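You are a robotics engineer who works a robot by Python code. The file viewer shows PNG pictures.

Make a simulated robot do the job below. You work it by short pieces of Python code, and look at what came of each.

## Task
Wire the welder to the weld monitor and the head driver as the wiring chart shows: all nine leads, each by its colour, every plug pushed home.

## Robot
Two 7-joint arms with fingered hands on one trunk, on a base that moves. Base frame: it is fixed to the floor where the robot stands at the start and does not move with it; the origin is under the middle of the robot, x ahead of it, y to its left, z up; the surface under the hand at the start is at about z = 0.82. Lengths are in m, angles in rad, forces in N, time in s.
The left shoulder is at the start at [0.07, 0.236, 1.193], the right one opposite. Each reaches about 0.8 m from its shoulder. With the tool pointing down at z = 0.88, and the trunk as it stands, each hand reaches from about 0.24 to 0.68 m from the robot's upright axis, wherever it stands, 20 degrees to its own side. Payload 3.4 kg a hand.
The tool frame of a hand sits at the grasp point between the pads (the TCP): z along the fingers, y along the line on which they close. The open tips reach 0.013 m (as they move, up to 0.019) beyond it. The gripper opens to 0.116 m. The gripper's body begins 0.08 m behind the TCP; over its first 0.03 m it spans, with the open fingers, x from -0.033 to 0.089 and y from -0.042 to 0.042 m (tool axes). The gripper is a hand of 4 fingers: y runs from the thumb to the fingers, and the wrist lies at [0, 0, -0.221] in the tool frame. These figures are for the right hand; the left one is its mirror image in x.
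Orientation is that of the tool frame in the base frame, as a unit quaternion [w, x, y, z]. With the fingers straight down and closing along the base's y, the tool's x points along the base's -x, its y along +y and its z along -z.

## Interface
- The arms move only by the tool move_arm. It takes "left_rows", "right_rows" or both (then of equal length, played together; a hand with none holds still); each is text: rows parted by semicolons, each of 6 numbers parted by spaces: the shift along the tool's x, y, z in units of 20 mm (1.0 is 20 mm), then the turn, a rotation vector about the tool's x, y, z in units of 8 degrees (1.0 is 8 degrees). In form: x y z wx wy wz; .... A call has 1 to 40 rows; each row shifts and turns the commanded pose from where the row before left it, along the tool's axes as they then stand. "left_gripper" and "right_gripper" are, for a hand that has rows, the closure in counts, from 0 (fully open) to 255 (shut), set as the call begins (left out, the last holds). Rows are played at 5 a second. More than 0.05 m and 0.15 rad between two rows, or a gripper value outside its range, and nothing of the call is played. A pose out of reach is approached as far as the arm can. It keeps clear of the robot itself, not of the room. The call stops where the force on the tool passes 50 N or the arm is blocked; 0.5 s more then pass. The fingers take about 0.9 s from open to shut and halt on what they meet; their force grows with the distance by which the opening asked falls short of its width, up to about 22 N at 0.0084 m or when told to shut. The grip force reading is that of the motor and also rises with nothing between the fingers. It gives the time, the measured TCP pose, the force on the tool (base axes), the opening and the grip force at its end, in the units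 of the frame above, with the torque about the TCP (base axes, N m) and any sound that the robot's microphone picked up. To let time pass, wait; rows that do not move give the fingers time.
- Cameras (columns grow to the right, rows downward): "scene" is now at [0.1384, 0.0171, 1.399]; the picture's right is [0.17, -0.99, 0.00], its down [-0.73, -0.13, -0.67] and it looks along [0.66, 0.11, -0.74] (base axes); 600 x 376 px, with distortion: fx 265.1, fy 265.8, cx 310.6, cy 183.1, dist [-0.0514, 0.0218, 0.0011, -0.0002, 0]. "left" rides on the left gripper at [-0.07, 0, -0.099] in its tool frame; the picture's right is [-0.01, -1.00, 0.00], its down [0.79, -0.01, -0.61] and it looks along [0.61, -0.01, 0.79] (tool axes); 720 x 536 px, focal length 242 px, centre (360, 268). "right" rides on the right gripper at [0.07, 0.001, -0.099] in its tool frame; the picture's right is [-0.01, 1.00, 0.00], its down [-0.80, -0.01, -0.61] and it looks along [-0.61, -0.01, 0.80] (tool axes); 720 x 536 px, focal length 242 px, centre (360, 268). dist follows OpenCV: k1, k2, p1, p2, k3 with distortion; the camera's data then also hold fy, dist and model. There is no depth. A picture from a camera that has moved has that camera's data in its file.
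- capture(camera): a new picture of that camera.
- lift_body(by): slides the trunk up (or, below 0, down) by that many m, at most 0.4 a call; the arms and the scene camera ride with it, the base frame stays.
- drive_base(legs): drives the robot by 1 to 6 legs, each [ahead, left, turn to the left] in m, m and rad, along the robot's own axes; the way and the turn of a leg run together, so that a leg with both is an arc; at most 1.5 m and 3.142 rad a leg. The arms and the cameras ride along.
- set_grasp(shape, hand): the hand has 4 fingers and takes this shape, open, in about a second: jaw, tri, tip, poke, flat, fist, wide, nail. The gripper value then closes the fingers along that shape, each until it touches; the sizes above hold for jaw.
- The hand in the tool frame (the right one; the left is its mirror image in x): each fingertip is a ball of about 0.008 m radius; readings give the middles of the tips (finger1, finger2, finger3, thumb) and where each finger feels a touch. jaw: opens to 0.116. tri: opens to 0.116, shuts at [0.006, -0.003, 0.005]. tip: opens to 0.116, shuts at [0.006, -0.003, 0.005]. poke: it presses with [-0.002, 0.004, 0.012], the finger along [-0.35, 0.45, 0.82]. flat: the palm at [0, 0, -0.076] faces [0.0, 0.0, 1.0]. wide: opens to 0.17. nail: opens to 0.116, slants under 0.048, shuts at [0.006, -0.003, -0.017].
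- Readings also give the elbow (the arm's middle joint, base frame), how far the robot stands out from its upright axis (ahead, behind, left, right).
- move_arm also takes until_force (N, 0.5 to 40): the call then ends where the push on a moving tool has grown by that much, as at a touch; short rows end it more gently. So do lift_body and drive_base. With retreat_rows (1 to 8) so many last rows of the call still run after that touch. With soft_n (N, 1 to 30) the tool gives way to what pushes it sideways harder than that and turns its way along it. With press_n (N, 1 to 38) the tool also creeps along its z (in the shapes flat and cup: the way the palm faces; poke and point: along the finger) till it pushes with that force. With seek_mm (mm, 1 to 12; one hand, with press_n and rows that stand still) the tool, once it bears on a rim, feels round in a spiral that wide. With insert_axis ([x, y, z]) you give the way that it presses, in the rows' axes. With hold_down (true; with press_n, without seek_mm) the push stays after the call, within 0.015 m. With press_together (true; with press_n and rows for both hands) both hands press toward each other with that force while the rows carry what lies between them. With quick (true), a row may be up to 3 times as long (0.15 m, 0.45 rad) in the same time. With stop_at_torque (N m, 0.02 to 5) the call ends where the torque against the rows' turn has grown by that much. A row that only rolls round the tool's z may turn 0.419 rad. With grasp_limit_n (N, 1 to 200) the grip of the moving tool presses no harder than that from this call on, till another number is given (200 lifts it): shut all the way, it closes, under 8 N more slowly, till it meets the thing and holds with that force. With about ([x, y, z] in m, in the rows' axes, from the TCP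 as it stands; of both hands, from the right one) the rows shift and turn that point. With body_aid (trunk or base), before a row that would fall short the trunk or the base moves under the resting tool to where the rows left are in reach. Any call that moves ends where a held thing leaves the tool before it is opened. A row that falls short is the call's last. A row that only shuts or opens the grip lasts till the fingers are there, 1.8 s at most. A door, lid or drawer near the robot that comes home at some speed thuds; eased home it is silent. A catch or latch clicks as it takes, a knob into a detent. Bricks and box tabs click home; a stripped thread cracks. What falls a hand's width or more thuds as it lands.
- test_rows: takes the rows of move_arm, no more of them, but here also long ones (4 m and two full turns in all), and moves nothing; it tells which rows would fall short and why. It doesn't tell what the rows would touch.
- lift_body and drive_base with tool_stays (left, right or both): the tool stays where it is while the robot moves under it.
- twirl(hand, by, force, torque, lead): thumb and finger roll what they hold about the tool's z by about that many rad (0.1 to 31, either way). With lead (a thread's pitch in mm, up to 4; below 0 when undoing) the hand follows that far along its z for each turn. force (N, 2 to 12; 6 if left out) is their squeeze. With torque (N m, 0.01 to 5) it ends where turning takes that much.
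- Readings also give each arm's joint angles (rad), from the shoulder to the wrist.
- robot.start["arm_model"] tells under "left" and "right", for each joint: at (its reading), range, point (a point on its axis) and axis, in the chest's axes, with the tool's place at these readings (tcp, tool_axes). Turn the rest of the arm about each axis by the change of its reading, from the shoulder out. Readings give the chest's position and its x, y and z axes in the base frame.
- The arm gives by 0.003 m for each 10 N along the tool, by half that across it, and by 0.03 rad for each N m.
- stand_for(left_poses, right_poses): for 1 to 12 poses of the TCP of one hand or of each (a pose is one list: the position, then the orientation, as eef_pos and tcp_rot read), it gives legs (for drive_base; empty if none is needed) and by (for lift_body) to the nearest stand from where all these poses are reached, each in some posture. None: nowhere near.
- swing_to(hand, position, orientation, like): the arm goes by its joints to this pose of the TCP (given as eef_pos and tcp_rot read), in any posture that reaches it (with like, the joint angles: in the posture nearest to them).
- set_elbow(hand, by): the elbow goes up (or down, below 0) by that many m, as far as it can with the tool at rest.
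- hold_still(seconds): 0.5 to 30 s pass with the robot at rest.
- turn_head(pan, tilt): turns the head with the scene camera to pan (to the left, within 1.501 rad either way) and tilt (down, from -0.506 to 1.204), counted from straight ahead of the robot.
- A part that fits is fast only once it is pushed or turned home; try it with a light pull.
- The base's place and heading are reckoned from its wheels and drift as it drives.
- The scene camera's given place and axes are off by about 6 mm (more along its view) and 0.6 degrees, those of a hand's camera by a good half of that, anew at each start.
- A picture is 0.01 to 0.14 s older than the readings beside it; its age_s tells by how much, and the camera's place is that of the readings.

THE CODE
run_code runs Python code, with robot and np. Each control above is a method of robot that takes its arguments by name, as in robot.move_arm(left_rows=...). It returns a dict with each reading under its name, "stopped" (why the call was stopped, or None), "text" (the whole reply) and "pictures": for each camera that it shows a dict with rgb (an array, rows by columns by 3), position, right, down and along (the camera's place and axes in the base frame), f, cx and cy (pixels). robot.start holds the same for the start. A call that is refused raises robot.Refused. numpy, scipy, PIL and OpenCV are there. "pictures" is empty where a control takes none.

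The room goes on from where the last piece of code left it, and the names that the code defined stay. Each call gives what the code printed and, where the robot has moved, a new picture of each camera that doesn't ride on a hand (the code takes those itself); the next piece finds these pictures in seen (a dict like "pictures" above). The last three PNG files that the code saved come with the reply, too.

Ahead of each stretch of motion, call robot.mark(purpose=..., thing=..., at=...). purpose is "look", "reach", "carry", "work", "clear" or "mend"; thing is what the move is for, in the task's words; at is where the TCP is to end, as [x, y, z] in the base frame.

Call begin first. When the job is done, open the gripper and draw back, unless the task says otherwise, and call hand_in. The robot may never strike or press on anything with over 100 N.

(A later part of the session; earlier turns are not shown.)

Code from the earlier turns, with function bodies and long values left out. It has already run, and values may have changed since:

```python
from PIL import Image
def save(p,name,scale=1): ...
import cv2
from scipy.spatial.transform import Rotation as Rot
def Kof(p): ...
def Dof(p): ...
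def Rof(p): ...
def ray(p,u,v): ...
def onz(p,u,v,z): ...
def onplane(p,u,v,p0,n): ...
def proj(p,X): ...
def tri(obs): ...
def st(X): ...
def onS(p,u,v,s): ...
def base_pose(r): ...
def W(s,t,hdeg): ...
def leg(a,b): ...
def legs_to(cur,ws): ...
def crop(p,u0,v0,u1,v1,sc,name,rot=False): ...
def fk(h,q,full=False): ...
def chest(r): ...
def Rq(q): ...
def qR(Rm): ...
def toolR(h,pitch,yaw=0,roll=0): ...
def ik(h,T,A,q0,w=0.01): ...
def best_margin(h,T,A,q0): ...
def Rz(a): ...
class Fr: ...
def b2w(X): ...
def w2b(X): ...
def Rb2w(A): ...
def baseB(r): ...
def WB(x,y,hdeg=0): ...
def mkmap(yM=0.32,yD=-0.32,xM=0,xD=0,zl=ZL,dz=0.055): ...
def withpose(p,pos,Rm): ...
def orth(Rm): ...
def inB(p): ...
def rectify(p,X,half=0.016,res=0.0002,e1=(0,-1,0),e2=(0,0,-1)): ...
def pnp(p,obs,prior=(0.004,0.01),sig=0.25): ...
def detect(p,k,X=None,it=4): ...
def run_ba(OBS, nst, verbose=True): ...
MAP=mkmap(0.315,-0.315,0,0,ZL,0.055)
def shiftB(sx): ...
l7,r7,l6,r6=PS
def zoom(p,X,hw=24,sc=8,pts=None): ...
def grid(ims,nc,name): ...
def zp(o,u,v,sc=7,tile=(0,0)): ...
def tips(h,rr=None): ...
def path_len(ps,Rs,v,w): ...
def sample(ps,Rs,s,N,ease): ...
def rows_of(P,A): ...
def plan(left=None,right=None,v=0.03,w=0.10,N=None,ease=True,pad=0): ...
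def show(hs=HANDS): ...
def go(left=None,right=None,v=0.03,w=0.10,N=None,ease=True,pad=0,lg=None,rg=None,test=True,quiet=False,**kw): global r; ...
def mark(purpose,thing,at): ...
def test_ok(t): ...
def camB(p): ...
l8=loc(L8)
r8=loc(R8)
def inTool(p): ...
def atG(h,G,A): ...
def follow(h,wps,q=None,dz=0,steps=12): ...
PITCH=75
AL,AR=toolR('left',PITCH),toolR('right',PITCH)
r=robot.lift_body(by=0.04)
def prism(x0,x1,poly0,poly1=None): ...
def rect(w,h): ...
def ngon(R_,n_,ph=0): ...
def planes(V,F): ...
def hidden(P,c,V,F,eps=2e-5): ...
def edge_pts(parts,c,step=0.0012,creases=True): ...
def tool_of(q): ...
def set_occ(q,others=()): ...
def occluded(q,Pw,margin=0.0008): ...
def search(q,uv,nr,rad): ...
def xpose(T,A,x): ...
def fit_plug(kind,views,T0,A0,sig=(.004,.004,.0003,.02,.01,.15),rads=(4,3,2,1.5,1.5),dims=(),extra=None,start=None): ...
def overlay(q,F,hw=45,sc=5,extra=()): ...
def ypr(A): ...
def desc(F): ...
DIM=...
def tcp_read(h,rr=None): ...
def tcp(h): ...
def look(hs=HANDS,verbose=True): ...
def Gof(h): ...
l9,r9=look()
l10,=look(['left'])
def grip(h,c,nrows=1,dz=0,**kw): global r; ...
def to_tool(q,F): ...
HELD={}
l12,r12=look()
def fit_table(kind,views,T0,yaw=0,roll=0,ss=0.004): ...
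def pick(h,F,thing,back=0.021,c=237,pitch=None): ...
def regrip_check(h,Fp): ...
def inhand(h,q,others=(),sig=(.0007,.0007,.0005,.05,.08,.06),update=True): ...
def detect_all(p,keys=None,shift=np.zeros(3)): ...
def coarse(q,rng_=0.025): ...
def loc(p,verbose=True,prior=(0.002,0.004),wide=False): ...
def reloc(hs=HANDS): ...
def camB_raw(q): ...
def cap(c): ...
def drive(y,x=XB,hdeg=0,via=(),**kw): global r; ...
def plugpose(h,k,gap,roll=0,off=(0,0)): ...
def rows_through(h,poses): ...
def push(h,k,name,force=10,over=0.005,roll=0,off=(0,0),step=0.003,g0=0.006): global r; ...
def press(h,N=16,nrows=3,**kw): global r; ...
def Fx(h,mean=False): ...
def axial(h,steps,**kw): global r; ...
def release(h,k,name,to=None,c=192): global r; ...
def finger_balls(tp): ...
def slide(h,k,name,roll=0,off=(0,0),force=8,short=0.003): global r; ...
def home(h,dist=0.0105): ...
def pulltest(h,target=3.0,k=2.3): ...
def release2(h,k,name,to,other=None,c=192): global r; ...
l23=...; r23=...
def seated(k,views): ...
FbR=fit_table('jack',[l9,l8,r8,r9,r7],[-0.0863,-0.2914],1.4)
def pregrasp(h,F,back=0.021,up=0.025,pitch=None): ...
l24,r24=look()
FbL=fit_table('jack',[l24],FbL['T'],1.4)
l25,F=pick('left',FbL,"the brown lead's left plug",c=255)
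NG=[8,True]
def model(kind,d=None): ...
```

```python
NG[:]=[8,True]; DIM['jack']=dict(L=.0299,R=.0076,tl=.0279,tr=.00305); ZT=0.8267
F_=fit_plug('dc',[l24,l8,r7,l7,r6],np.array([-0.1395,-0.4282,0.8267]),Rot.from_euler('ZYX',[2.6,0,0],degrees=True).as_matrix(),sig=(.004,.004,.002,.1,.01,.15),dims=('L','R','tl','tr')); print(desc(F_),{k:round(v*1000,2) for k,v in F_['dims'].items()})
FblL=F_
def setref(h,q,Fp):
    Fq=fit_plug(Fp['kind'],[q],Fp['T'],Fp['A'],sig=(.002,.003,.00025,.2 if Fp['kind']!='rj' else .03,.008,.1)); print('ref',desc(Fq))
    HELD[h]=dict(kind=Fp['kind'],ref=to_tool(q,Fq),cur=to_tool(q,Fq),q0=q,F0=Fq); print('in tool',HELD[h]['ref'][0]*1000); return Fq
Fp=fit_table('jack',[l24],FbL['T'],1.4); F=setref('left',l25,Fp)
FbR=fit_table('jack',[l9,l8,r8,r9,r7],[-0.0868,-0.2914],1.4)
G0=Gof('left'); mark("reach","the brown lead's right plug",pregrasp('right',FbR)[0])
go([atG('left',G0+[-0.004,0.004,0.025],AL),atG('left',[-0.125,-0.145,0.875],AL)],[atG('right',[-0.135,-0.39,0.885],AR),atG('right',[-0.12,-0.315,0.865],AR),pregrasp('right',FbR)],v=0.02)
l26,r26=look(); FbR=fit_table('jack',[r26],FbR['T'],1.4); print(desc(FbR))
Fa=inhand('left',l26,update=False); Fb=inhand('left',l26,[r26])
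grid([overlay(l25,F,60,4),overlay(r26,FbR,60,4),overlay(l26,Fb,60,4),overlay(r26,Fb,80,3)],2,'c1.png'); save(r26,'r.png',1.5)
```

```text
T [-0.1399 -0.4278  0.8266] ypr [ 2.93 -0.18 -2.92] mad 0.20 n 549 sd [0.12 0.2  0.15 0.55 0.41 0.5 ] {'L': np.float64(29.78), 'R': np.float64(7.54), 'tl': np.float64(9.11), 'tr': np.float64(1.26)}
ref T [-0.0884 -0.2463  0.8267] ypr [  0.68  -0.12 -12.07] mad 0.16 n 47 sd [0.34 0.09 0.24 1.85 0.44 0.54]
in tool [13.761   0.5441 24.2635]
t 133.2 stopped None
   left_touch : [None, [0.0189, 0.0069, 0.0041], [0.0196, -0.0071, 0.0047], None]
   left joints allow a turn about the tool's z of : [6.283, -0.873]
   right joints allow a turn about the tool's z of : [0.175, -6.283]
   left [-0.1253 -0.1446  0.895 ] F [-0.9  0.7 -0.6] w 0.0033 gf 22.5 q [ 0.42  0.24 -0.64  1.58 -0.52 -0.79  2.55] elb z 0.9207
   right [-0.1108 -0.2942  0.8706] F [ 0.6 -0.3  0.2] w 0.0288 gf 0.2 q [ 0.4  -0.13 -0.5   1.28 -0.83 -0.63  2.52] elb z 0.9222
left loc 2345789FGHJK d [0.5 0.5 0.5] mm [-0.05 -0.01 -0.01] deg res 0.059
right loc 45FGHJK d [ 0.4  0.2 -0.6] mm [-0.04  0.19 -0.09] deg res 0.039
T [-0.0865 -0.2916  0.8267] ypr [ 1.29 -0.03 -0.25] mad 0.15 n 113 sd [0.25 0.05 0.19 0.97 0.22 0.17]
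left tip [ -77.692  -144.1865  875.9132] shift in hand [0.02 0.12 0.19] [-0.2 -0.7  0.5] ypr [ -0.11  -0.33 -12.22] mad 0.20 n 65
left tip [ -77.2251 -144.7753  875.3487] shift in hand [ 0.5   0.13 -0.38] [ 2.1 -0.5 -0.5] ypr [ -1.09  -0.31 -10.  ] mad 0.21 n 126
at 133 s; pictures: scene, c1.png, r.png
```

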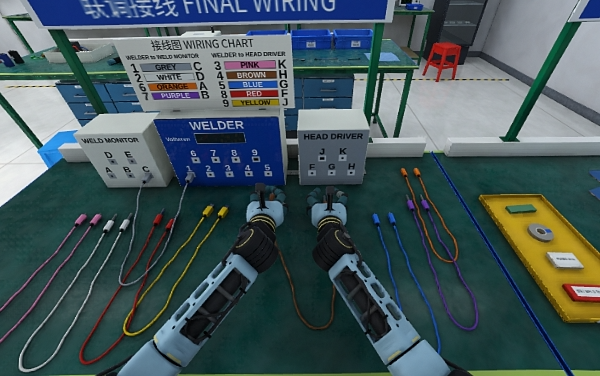

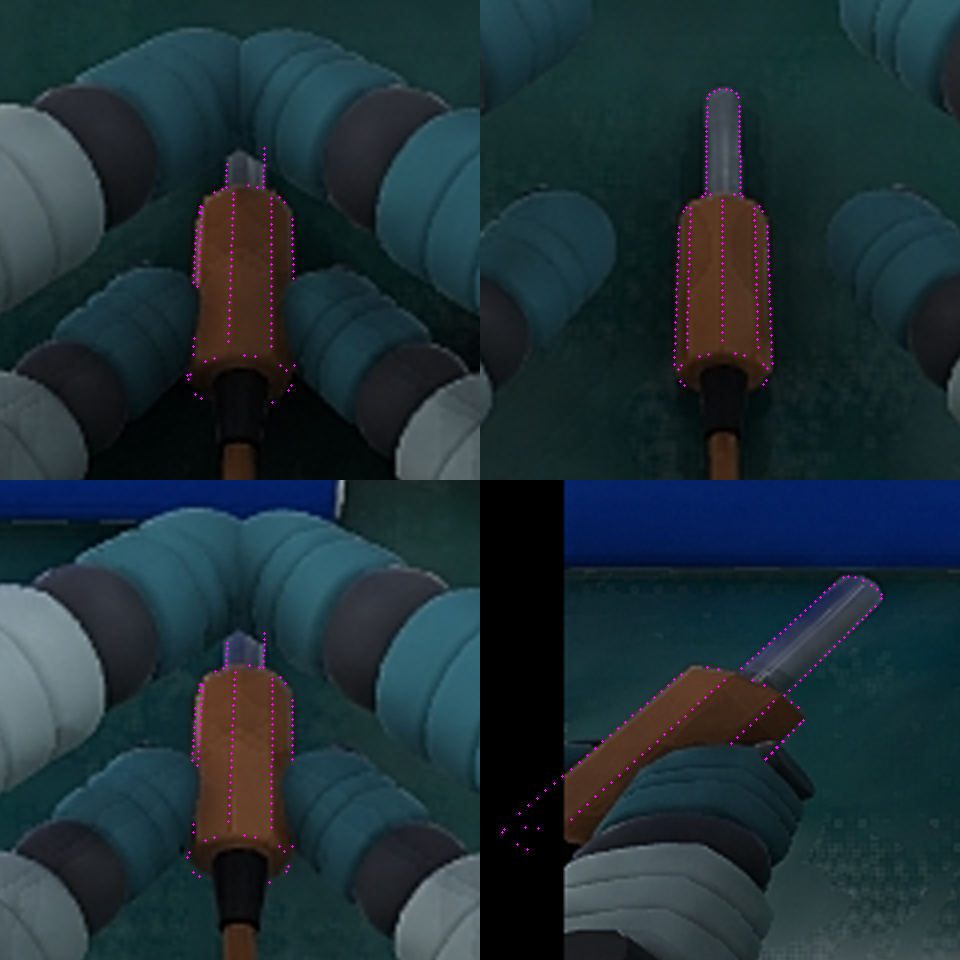

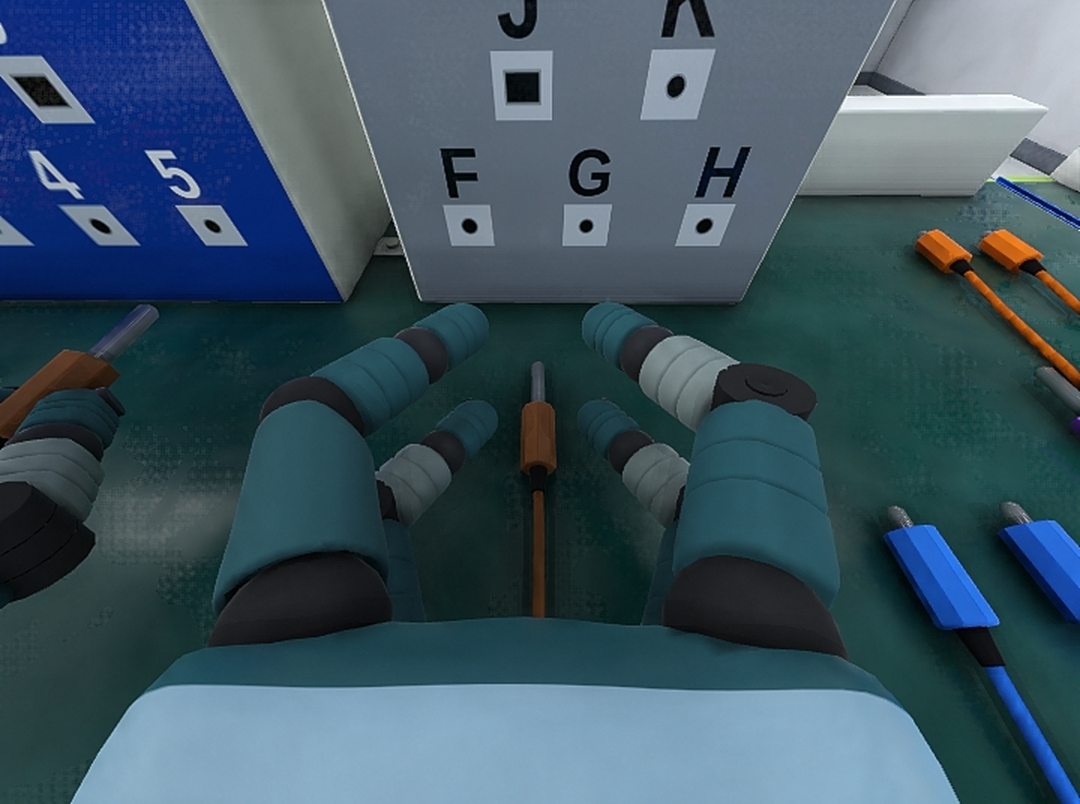

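```python
DIM['dc']=dict(L=.0299,R=.0076,tl=.009,tr=.0025)
def other(h): return 'left' if h=='right' else 'right'
def look2(h):
    a,b_=look(verbose=False); q,o=(a,b_) if h=='left' else (b_,a); return q,([o] if o['nsock']>=3 else [])
def pick(h,F,thing,back=0.021,c=255,pitch=None,dy=0,yaw=None):
    yaw=ypr(F['A'])[0] if yaw is None else yaw; A=toolR(h,pitch or PITCH,yaw); G=F['T']-F['A'][:,0]*back+F['A'][:,1]*dy; G[2]=0.8268
    mark("reach",thing,atG(h,G,A)[0])
    go(**{h:[atG(h,G+[0,0,0.012],A),atG(h,G,A)]},v=0.005,w=0.05,ease=False,until_force=3.5)
    q,o=look2(h); Fp=fit_table(F['kind'],[q],F['T'],ypr(F['A'])[0],ypr(F['A'])[2]); Gn=Gof(h); d=Rz(-np.radians(ypr(Fp['A'])[0]))@(Gn-Fp['T'])
    print('grip point in plug frame',d*1000,q['nsock'],desc(Fp))
    if abs(d[0]+back)>0.0035 or abs(d[1]-dy)>0.004 or Gn[2]>0.8292:
        save(q,'r.png',2); raise RuntimeError('grasp pose is off')
    return close_on(h,Fp,c)
def close_on(h,Fp,c=255):
    grip(h,c,3,dz=0.0003 if Gof(h)[2]<0.827 else 0)
    q,o=look2(h); Fq=fit_plug(Fp['kind'],[q]+o,Fp['T'],Fp['A'],sig=(.002,.003,.0003,.2 if Fp['kind']!='rj' else .03,.012,.1)); print('ref',desc(Fq))
    HELD[h]=dict(kind=Fp['kind'],ref=to_tool(q,Fq),cur=to_tool(q,Fq),q0=q,F0=Fq); print('in tool',HELD[h]['ref'][0]*1000)
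    return q,o,Fq
def rebase(h):
    HELD[h]['ref']=HELD[h]['cur']
rebase('left')
q,o,F=pick('right',FbR,"the brown lead's right plug")
ims=[overlay(q,F,60,4)]+[overlay(p,F,60,4) for p in o]
if r['right_finger_force']>15:
    G0=Gof('right'); wl=[atG('left',[-0.10,-0.085,0.875],AL),plugpose('left','4',0.012)]; wr=[atG('right',G0+[-0.002,-0.002,0.02],AR),atG('right',[-0.095,-0.355,0.868],AR),plugpose('right','H',0.012)]
    mark("carry","the brown lead",wl[-1][0]); go(wl,wr,v=0.018)
    l27,r27=look(); Fa=inhand('left',l27); Fb=inhand('right',r27)
    ims+=[overlay(l27,Fa,60,4),overlay(r27,Fb,60,4)]; save(l27,'l.png',1.5)
grid(ims,2,'c1.png')
```

```text
t 135.0 stopped None
   left_touch : [None, [0.019, 0.0068, 0.0039], [0.0192, -0.007, 0.0041], None]
   right joints allow a turn about the tool's z of : [0.0, -6.283]
   right [-0.1071 -0.2903  0.8466] F [0.  0.7 0.6] w 0.0288 gf 0.0 q [ 0.41 -0.14 -0.48  1.19 -0.92 -0.56  2.62] elb z 0.9202
grip point in plug frame [-20.792    0.8699   0.8264] 5 T [-0.0867 -0.2916  0.8266] ypr [ 1.51 -0.05 -0.03] mad 0.19 n 129 sd [0.27 0.04 0.19 0.84 0.21 0.14]
t 137.0 stopped None
   left_mean force : [-0.1, 0.23, -0.19]
   left_touch : [None, [0.0192, 0.0065, 0.0044], [0.02, -0.0069, 0.0039], None]
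   right_mean force : [-0.04, 0.19, 0.03]
   right_touch : [None, [-0.0191, 0.01, 0.0041], [-0.0191, -0.0059, 0.0036], None]
   right joints allow a turn about the tool's z of : [0.0, -6.283]
   right [-0.1072 -0.2905  0.8462] F [-0.3  0.3  0. ] w 0.0033 gf 22.1 q [ 0.41 -0.14 -0.48  1.19 -0.92 -0.56  2.62] elb z 0.9202
   tips [[0.0182, 0.0045, 0.0028], [-0.0187, 0.0135, 0.0053], [-0.0196, -0.0118, 0.0034], [0.019, -0.004, 0.0031]]
ref T [-0.0868 -0.291   0.8264] ypr [ 3.28 -0.09 -9.46] mad 0.24 n 122 sd [0.24 0.08 0.17 1.37 0.48 0.4 ]
in tool [-14.2266  -0.0456  25.1649]
t 139.1 stopped None
   left_touch : [None, [0.0186, 0.0072, 0.0035], [0.0191, -0.0066, 0.004], None]
   right_touch : [None, [-0.0191, 0.0094, 0.0038], [-0.0195, -0.0065, 0.0046], None]
   left joints allow a turn about the tool's z of : [6.283, -1.396]
   right joints allow a turn about the tool's z of : [0.698, -6.283]
   left [-0.0607 -0.0618  0.8879] F [0.4 0.2 0. ] w 0.0033 gf 22.4 q [ 0.56  0.32 -0.58  1.31 -0.37 -0.57  2.52] elb z 0.9453
   right [-0.0619 -0.3744  0.8887] F [ 0.3 -0.3 -0.6] w 0.0033 gf 21.9 q [ 0.52 -0.   -0.42  1.22 -0.62 -0.58  2.43] elb z 0.937
left loc 2356789F d [-0.   1.6  0.3] mm [-0.02  0.02 -0.1 ] deg res 0.062
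right loc FGJK d [ 0.5  0.7 -1.2] mm [-0.08  0.02 -0.11] deg res 0.015
left tip [-12.5997 -59.5564 868.7244] shift in hand [-0.08  0.08  0.16] [-1.8 -0.6  0.7] ypr [  0.72  -0.93 -11.32] mad 0.15 n 58
right tip [ -14.2557 -375.6811  867.0096] shift in hand [-0.2  -0.08 -0.75] [ 1.7  1.7 -0.7] ypr [-0.99  1.76 -7.55] mad 0.16 n 63
at 139 s; pictures: scene, l.png, c1.png
```

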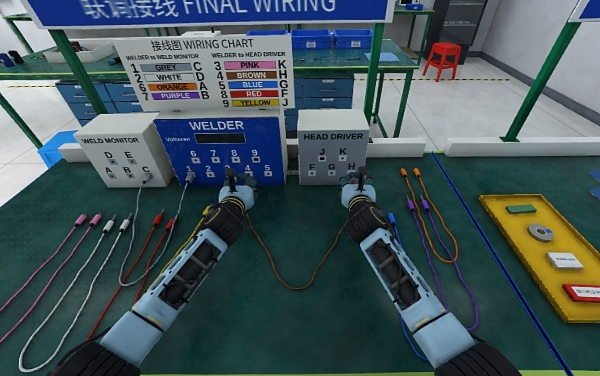

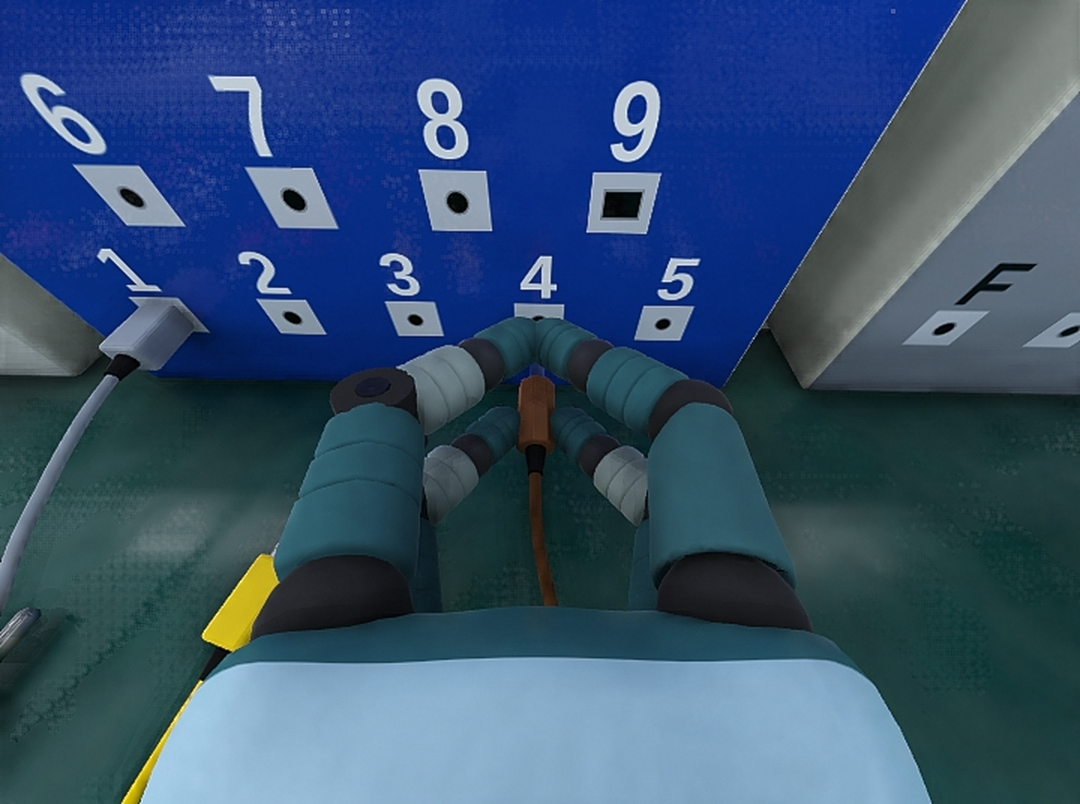

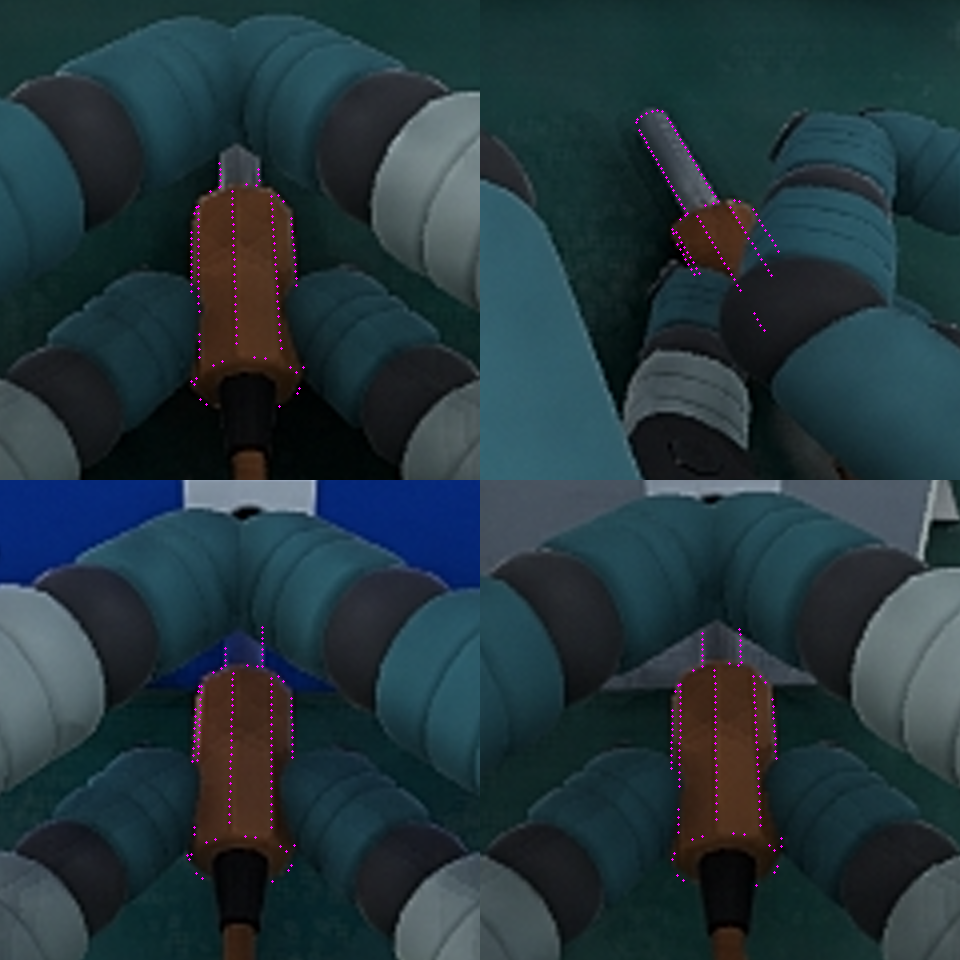

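```python
def strip(q,u0=335,u1=381,v0=225,v1=325,sc=8):
    return cv2.resize(q['rgb'][v0:v1,u0:u1],None,fx=sc,fy=sc,interpolation=cv2.INTER_CUBIC)
def bright(im): 
    im=im.astype(float); return np.clip(im*220/np.percentile(im,99.5),0,255)
def cmp_strips(qs,name='c1.png',extra=()):
    ims=[bright(strip(q)) for q in qs]; im=np.hstack(ims).astype('uint8').copy()
    for y in range(0,800,80): im[y,::4]=(255,255,0)
    Image.fromarray(im).save(name)
cmp_strips([HELD['right']['q0'],r27,l26,l27])
for q in (HELD['right']['q0'],r27,l26,l27):
    uc=358; col=q['rgb'][236:320,uc-1:uc+2].astype(float).mean(1); ch=(col[:,0]-col[:,2])/(col.sum(1)+30)
    g=np.diff(ch); out=[]
    for lo,hi,sg in((3,22,1),(45,68,-1),(66,82,1)):
        i=lo+np.argmax(sg*g[lo:hi]); w=np.clip(sg*g[i-2:i+3],0,None); out.append(236.5+i+(w*np.arange(-2,3)[:len(w)]).sum()/w.sum())
    print(np.round(out,2))
```

```text
[245.08 292.98 311.24]
[245.   293.4  310.78]
[250.31 296.23 313.49]
[250.05 296.36 314.34]
at 139 s; pictures: c1.png
```

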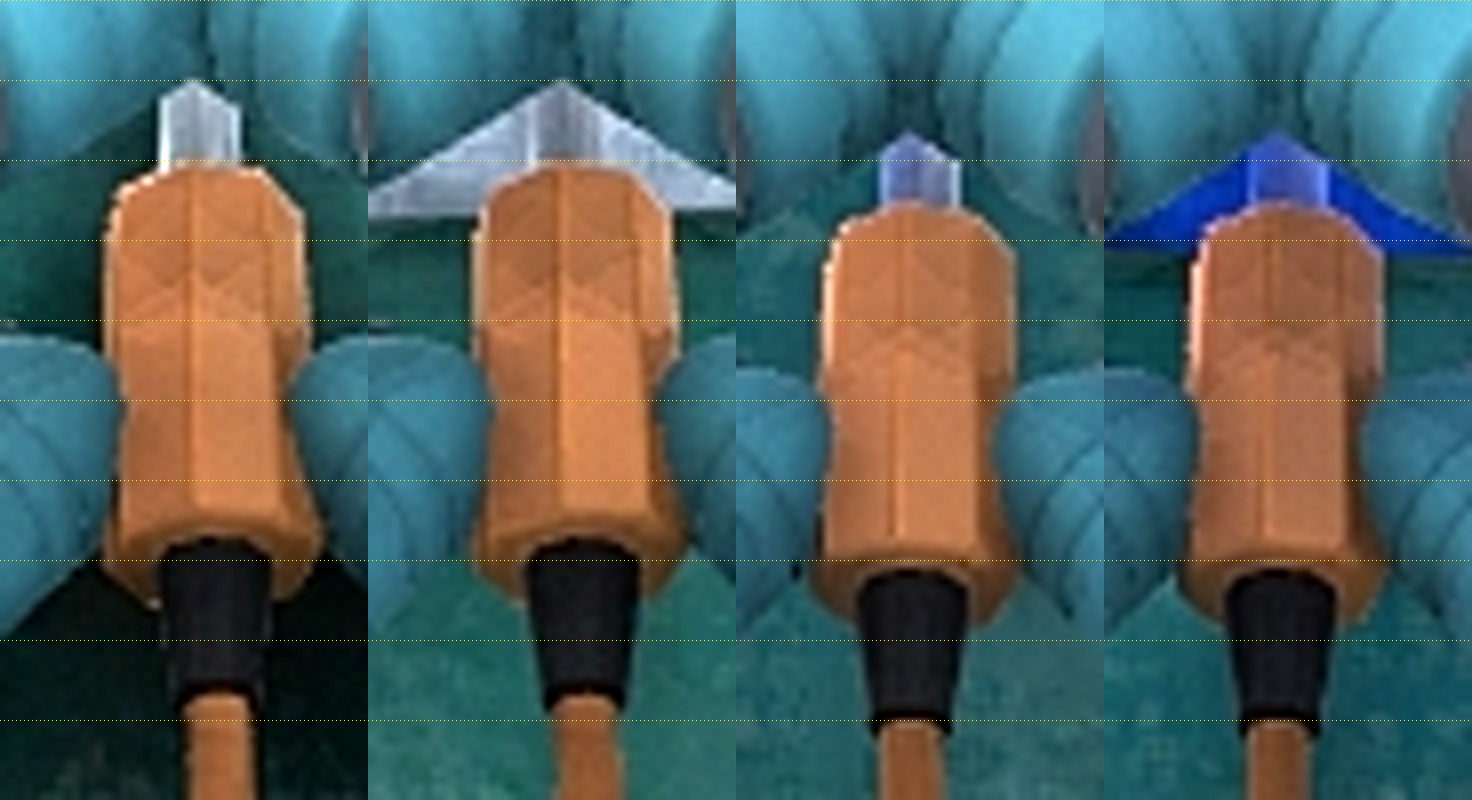

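```python
TIGHT=(.0003,.0003,.00015,.05,.008,.012)
def insert(h,k,name,roll=0,off=(0,0),force=10):
    lag=slide(h,k,name,roll,off,force)
    if r['stopped'] is not None or lag>0.0045: return False
    hd=home(h); return hd is not None
Fa=inhand('left',l27,sig=TIGHT); Fb=inhand('right',r27,sig=TIGHT)
ok=insert('left','4',"the brown plug in socket 4"); print(ok)
l28,=look(['left']); Fa=inhand('left',l28,sig=(.002,.001,.0005,.05,.03,.03),update=False); print(Fa['T'])
grid([overlay(l28,Fa,60,6)],1,'c1.png')
```

```text
left tip [-12.5301 -59.8569 868.3581] shift in hand [-0.02  0.05  0.  ] [-0.9 -0.1  0.3] ypr [  0.21  -0.49 -10.41] mad 0.18 n 58
right tip [ -14.245  -375.3635  868.3512] shift in hand [-0.21 -0.11 -0.13] [ 0.9  0.2 -0.4] ypr [-0.49  0.27 -8.29] mad 0.20 n 61
t 142.0 stopped stopped in row 10 (left hand): the force on the tool changed by as much as was asked; the commanded pose now lies on the row's line, as far along as the tool got
   left_touch : [None, [0.0192, 0.0068, 0.0046], [0.0191, -0.0071, 0.0034], None]
   right_touch : [None, [-0.0186, 0.0083, 0.0041], [-0.0194, -0.0055, 0.0043], None]
   left joints allow a turn about the tool's z of : [6.283, -1.571]
   stopped in row 10 (left hand) : the force on the tool changed by as much as was asked; the commanded pose now lies on the row's line, as far along as the tool got
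   left [-0.0277 -0.0624  0.8896] F [ 1.  -0.5  0. ] w 0.0033 gf 21.9 q [ 0.7   0.26 -0.61  1.1  -0.34 -0.51  2.52] elb z 0.966
   short of the aim by 4.6 mm
False
left loc 2789F d [0.  1.8 0.6] mm [0.09 0.03 0.03] deg res 0.061
left tip [ 20.0855 -59.9158 868.0546] shift in hand [-0.26 -0.01  0.04] [-1.6 -0.3  0.6] ypr [  0.55   0.26 -11.16] mad 0.23 n 43
[-0.0078 -0.0602  0.8682]
at 142 s; pictures: scene, c1.png
```

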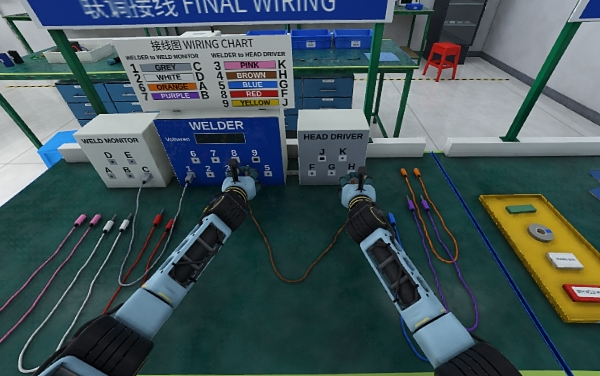

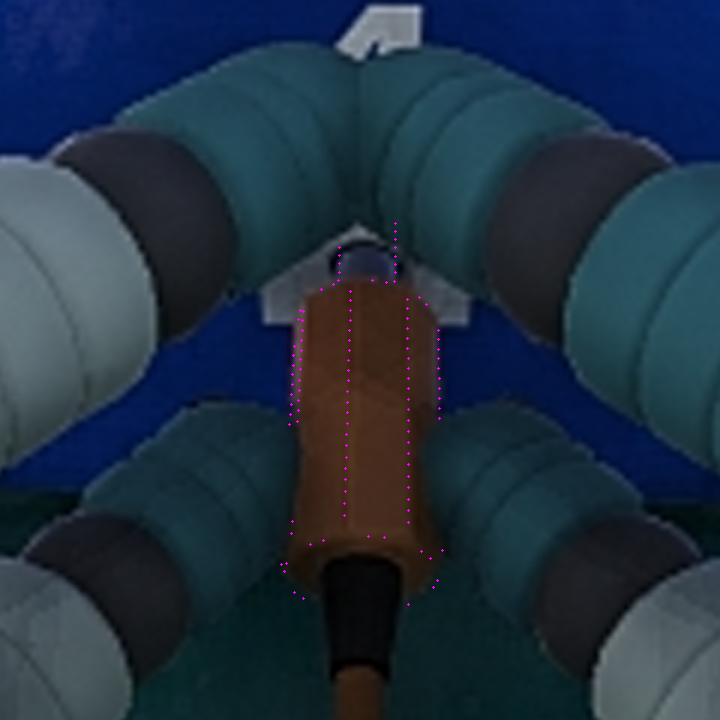

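```python
def insert(h,k,name,roll=0,off=(0,0),force=10,over=0.0075):
    tl=DIM[HELD[h]['kind']]['tl']; lag=slide(h,k,name,roll,off,force); depth=tl-0.003-lag
    print('   depth %.1f mm'%(depth*1000))
    if depth<(0.0025 if r['stopped'] is None else 0.004): return False
    return home(h,(0.003+lag if r['stopped'] else 0.003)+over) is not None
hd=home('left',0.0078+0.0075); print(hd)
if hd: fx=pulltest('left',3.5)
l28,=look(['left']); Fa=inhand('left',l28,sig=(.002,.001,.0005,.05,.03,.03),update=False); print(Fa['T'])
grid([overlay(l28,Fa,60,6)],1,'c1.png')
```

```text
t 143.7 stopped None
   left_touch : [None, [0.0188, 0.0086, 0.0035], [0.0198, -0.0074, 0.0044], None]
   right_touch : [None, [-0.0186, 0.0093, 0.0035], [-0.0193, -0.0067, 0.0039], None]
   left joints allow a turn about the tool's z of : [6.283, -1.745]
   heard : snap
   left [-0.0192 -0.0629  0.889 ] F [-16.9   1.2  -0.5] w 0.0037 gf 22.4 q [ 0.74  0.22 -0.6   1.   -0.35 -0.47  2.51] elb z 0.9757
snap
t 144.9 stopped stopped in row 5 (left hand): the held thing left the tool; the commanded pose is now the measured one
   left_mean force : [2.54, -1.24, 0.15]
   left_touch : [None, [0.0191, 0.0084, 0.0038], [0.0193, -0.0077, 0.0041], None]
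   right_mean force : [-0.2, 0.03, -0.4]
   right_touch : [None, [-0.0196, 0.0088, 0.0044], [-0.0188, -0.0065, 0.0044], None]
   left joints allow a turn about the tool's z of : [6.283, -1.571]
   stopped in row 5 (left hand) : the held thing left the tool; the commanded pose is now the measured one
   left [-0.0197 -0.0615  0.8895] F [ 1.4  0.3 -0.9] w 0.0035 gf 21.7 q [ 0.72  0.24 -0.6   1.04 -0.35 -0.48  2.51] elb z 0.9712
   pull -2.0 N after 8.9 mm
left loc 2789F d [0.6 1.4 0.7] mm [-0.06 -0.11  0.  ] deg res 0.056
left tip [ 27.8521 -60.1648 868.2746] shift in hand [-0.53  0.19 -0.08] [1.6 0.  0.2] ypr [ 0.15  0.45 -8.01] mad 0.16 n 46
[-0.     -0.0602  0.8685]
at 145 s; pictures: scene, c1.png
```

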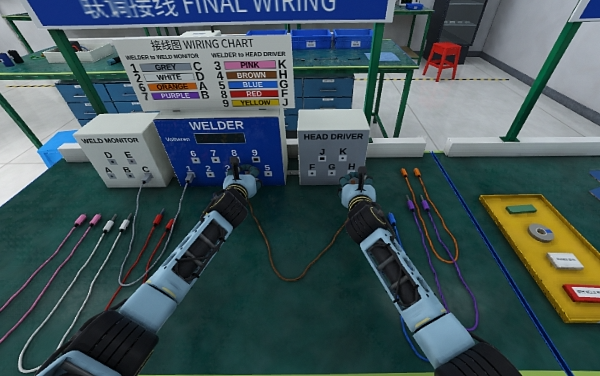

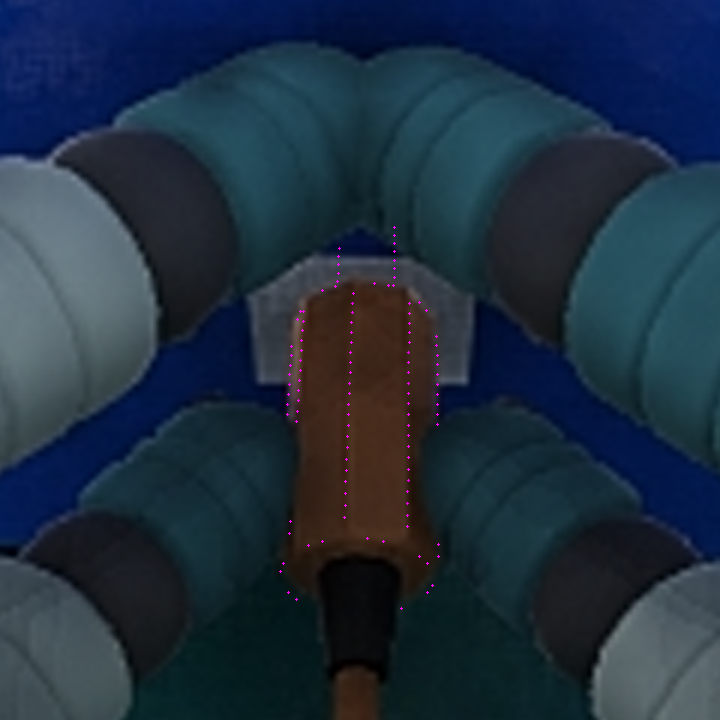

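```python
axial('left',[-0.001,0,0]); print('pull',Fx('left'),Fx('left',True))
if Fx('left')>1.5:
    release2('left','4',"the brown plug in socket 4",[atG('left',[-0.07,-0.065,0.90],AL),atG('left',[-0.12,-0.18,0.93],AL)])
    l29,r29=look(); seated('4',[l29]); Fb=inhand('right',r29,[l29],sig=TIGHT)
    grid([overlay(r29,Fb,60,5),overlay(l29,Fb,60,5)],2,'c1.png'); save(l29,'l.png',1.5)
```

```text
t 145.5 stopped None
   left_mean force : [-1.77, -0.91, -0.25]
   left_touch : [None, [0.0191, 0.0086, 0.0037], [0.0185, -0.0073, 0.0045], None]
   right_mean force : [-0.18, -0.03, 0.31]
   right_touch : [None, [-0.019, 0.0092, 0.0038], [-0.0181, -0.0064, 0.0041], None]
   left joints allow a turn about the tool's z of : [6.283, -1.571]
   left [-0.0198 -0.0614  0.8895] F [ 2.4  0.2 -0.2] w 0.0035 gf 22.1 q [ 0.72  0.24 -0.6   1.04 -0.35 -0.48  2.51] elb z 0.9733
pull 2.3715407285328762 1.966616501916351
t 148.9 stopped None
   right_touch : [None, [-0.0194, 0.0097, 0.0046], [-0.0187, -0.006, 0.0041], None]
   left joints allow a turn about the tool's z of : [6.283, -0.873]
   left [-0.1216 -0.181   0.9497] F [-0.4 -0.8  0.8] w 0.028 gf 0.0 q [ 0.53  0.18 -0.7   1.61 -0.44 -0.94  2.48] elb z 0.9364
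   right [-0.062  -0.3756  0.8882] F [0.3 0.5 0.3] w 0.0033 gf 21.9 q [ 0.52 -0.   -0.42  1.22 -0.62 -0.58  2.43] elb z 0.9379
left loc 236789GHJK d [-0.1  0.3  0.2] mm [-0.01 -0.08 -0.08] deg res 0.056
right loc FGJK d [ 0.6  0.6 -1.2] mm [-0.07  0.04 -0.08] deg res 0.007
seated 4 gap -0.1 mm T [ 0.0001 -0.06    0.8686] ypr [ -0.46   0.39 -24.37] mad 0.31 n 51 sd [0.59 0.26 0.34 2.8  0.92 0.98]
right tip [ -13.8908 -375.5243  868.6509] shift in hand [-0.06 -0.06  0.05] [-0.4 -0.1  0. ] ypr [-0.04  0.09 -9.64] mad 0.30 n 96
at 149 s; pictures: scene, c1.png, l.png
```

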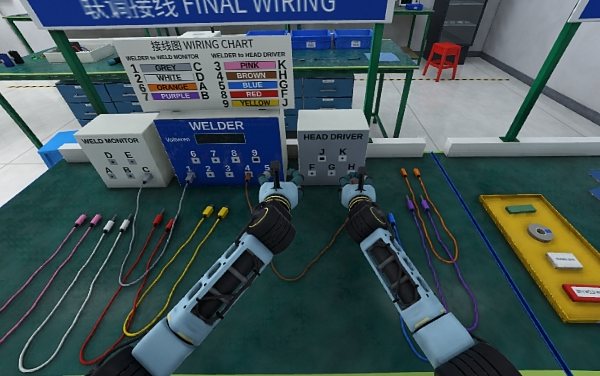

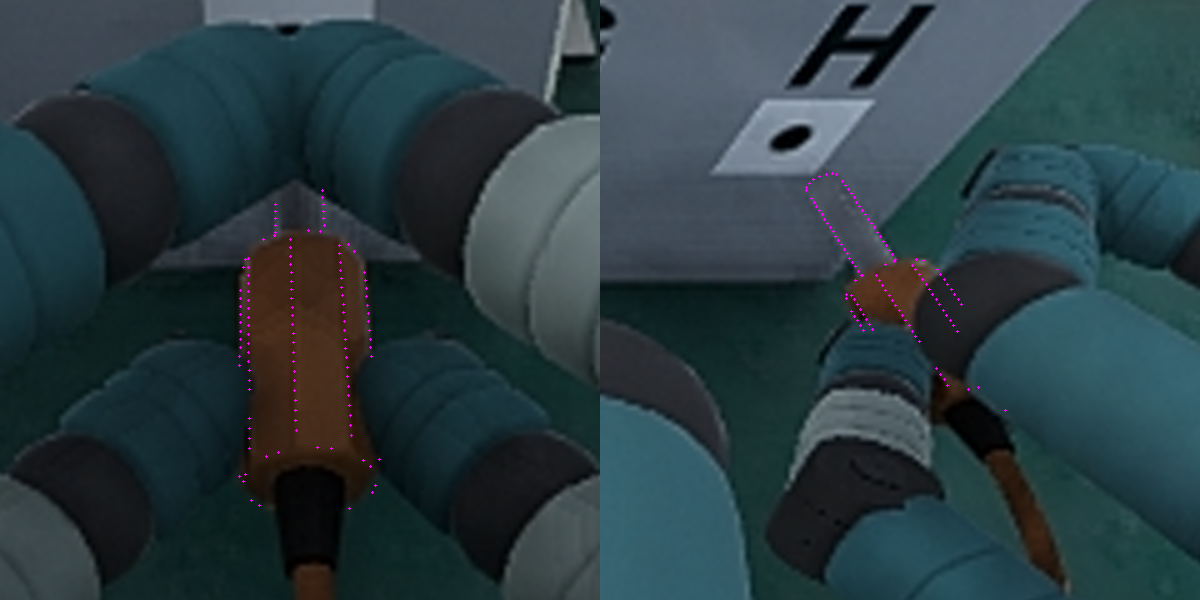

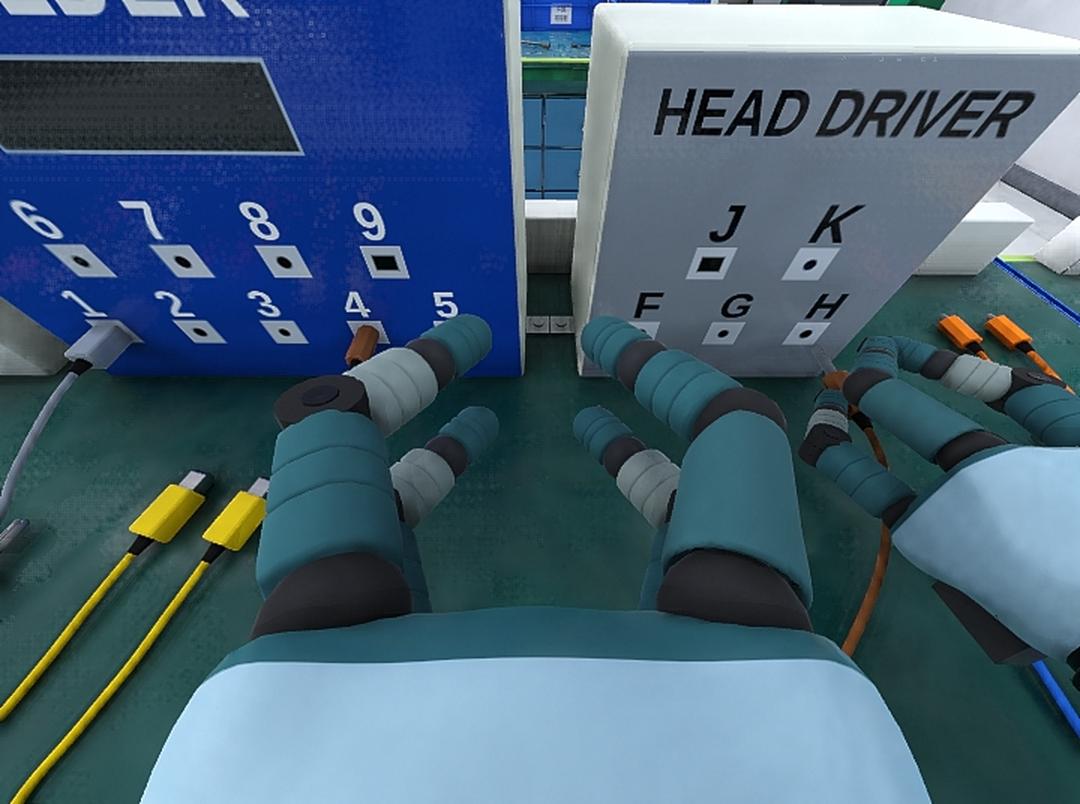

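```python
def insert(h,k,name,roll=0,off=(0,0),force=9,over=0.0075):
    tl=DIM[HELD[h]['kind']]['tl']; short=max(0.003,tl-0.011); lag=slide(h,k,name,roll,off,force,short); depth=tl-short-lag
    print('   depth %.1f mm'%(depth*1000))
    if depth<(0.0025 if r['stopped'] is None else 0.004): return False
    d=(short+lag if r['stopped'] else short)+over; n_=int(np.ceil(max(d-0.009,0)/0.004))
    axial(h,([(d-0.009)/n_]*n_ if n_ else [])+[min(d,0.009)/3]*3+[0],until_force=24)
    return r.get('heard') is not None
def pulltest(h,target=3.5,k=2.15):
    d=(target-Fx(h))/k/1000
    n_=max(1,int(np.ceil(d/0.003))); axial(h,[-d/n_]*n_+[0]); fx=Fx(h)
    if fx<1.8 and r['stopped']:
        axial(h,[-0.0013,0]); fx=Fx(h)
    print('   pull %.1f N'%fx); return fx
def gap_now(h):
    q,o=look2(h); F=inhand(h,q,sig=(.002,.001,.0003,.05,.02,.03),update=False); print('   body gap %.1f mm'%(-F['T'][0]*1000),q['nsock']); return q,F
ok=insert('right','H',"the brown plug in socket H"); print(ok)
fx=pulltest('right') if ok else 0
q,F=gap_now('right'); ims=[overlay(q,F,60,5)]
if ok and fx>1.5 and F['T'][0]>-0.0012:
    release2('right','H',"the brown plug in socket H",[atG('right',[-0.07,-0.375,0.90],AR),atG('right',[-0.19,-0.39,0.93],AR)],[atG('left',[-0.19,-0.24,0.93],AL)])
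    l30,r30=look(); ims.append(overlay(r30,seated('H',[l30,r30]),60,5)); save(r30,'r.png',1.5)
grid(ims,2,'c1.png')
```

```text
t 150.8 stopped None
   right_touch : [None, [-0.0192, 0.0086, 0.004], [-0.0191, -0.0061, 0.005], None]
   right joints allow a turn about the tool's z of : [0.873, -6.283]
   right [-0.0386 -0.3715  0.8886] F [-3.7 -0.4  0. ] w 0.0033 gf 22.1 q [ 0.62 -0.04 -0.4   1.06 -0.66 -0.52  2.46] elb z 0.9503
   short of the aim by 1.5 mm
   depth 9.5 mm
t 152.6 stopped None
   right_touch : [None, [-0.0191, 0.0095, 0.0042], [-0.0187, -0.0052, 0.004], None]
   right joints allow a turn about the tool's z of : [0.698, -6.283]
   heard : snap
   right [-0.0185 -0.3747  0.8887] F [-17.4  -1.5   0.1] w 0.0034 gf 21.9 q [ 0.73 -0.08 -0.37  0.87 -0.71 -0.46  2.52] elb z 0.9744
True
t 153.7 stopped None
   right_touch : [None, [-0.0188, 0.0088, 0.0035], [-0.0191, -0.0058, 0.0042], None]
   right joints allow a turn about the tool's z of : [0.698, -6.283]
   right [-0.021  -0.374   0.8882] F [2.8 0.3 1. ] w 0.0034 gf 21.7 q [ 0.7  -0.07 -0.37  0.92 -0.7  -0.47  2.5 ] elb z 0.9671
   pull 2.8 N
right tip [  27.3779 -375.1821  868.2825] shift in hand [-0.68 -0.1  -0.19] [ 2.   0.3 -0.6] ypr [-0.69  0.47 -7.21] mad 0.09 n 27
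   body gap 0.5 mm 3
t 157.1 stopped None
   left joints allow a turn about the tool's z of : [6.283, -0.698]
   right joints allow a turn about the tool's z of : [0.873, -6.283]
   left [-0.1912 -0.2409  0.9501] F [-0.   0.6  0.1] w 0.028 gf 0.0 q [ 0.42  0.09 -0.82  1.76 -0.63 -1.12  2.53] elb z 0.9171
   right [-0.1926 -0.3906  0.9487] F [-0.1  0.1 -0.7] w 0.0291 gf 0.1 q [ 0.16  0.2  -0.46  2.   -0.44 -0.91  2.23] elb z 0.8967
left loc 2356789FGJK d [ 0.   0.7 -0.2] mm [-0.02 -0.05 -0.03] deg res 0.039
right loc 3589FGJK d [-0.7  0.7  0. ] mm [-0.   -0.07 -0.1 ] deg res 0.025
seated H gap -0.2 mm T [ 0.0002 -0.3748  0.8683] ypr [  0.06  -0.4  -11.7 ] mad 0.21 n 174 sd [0.46 0.15 0.22 1.83 0.76 0.53]
at 157 s; pictures: scene, r.png, c1.png
```

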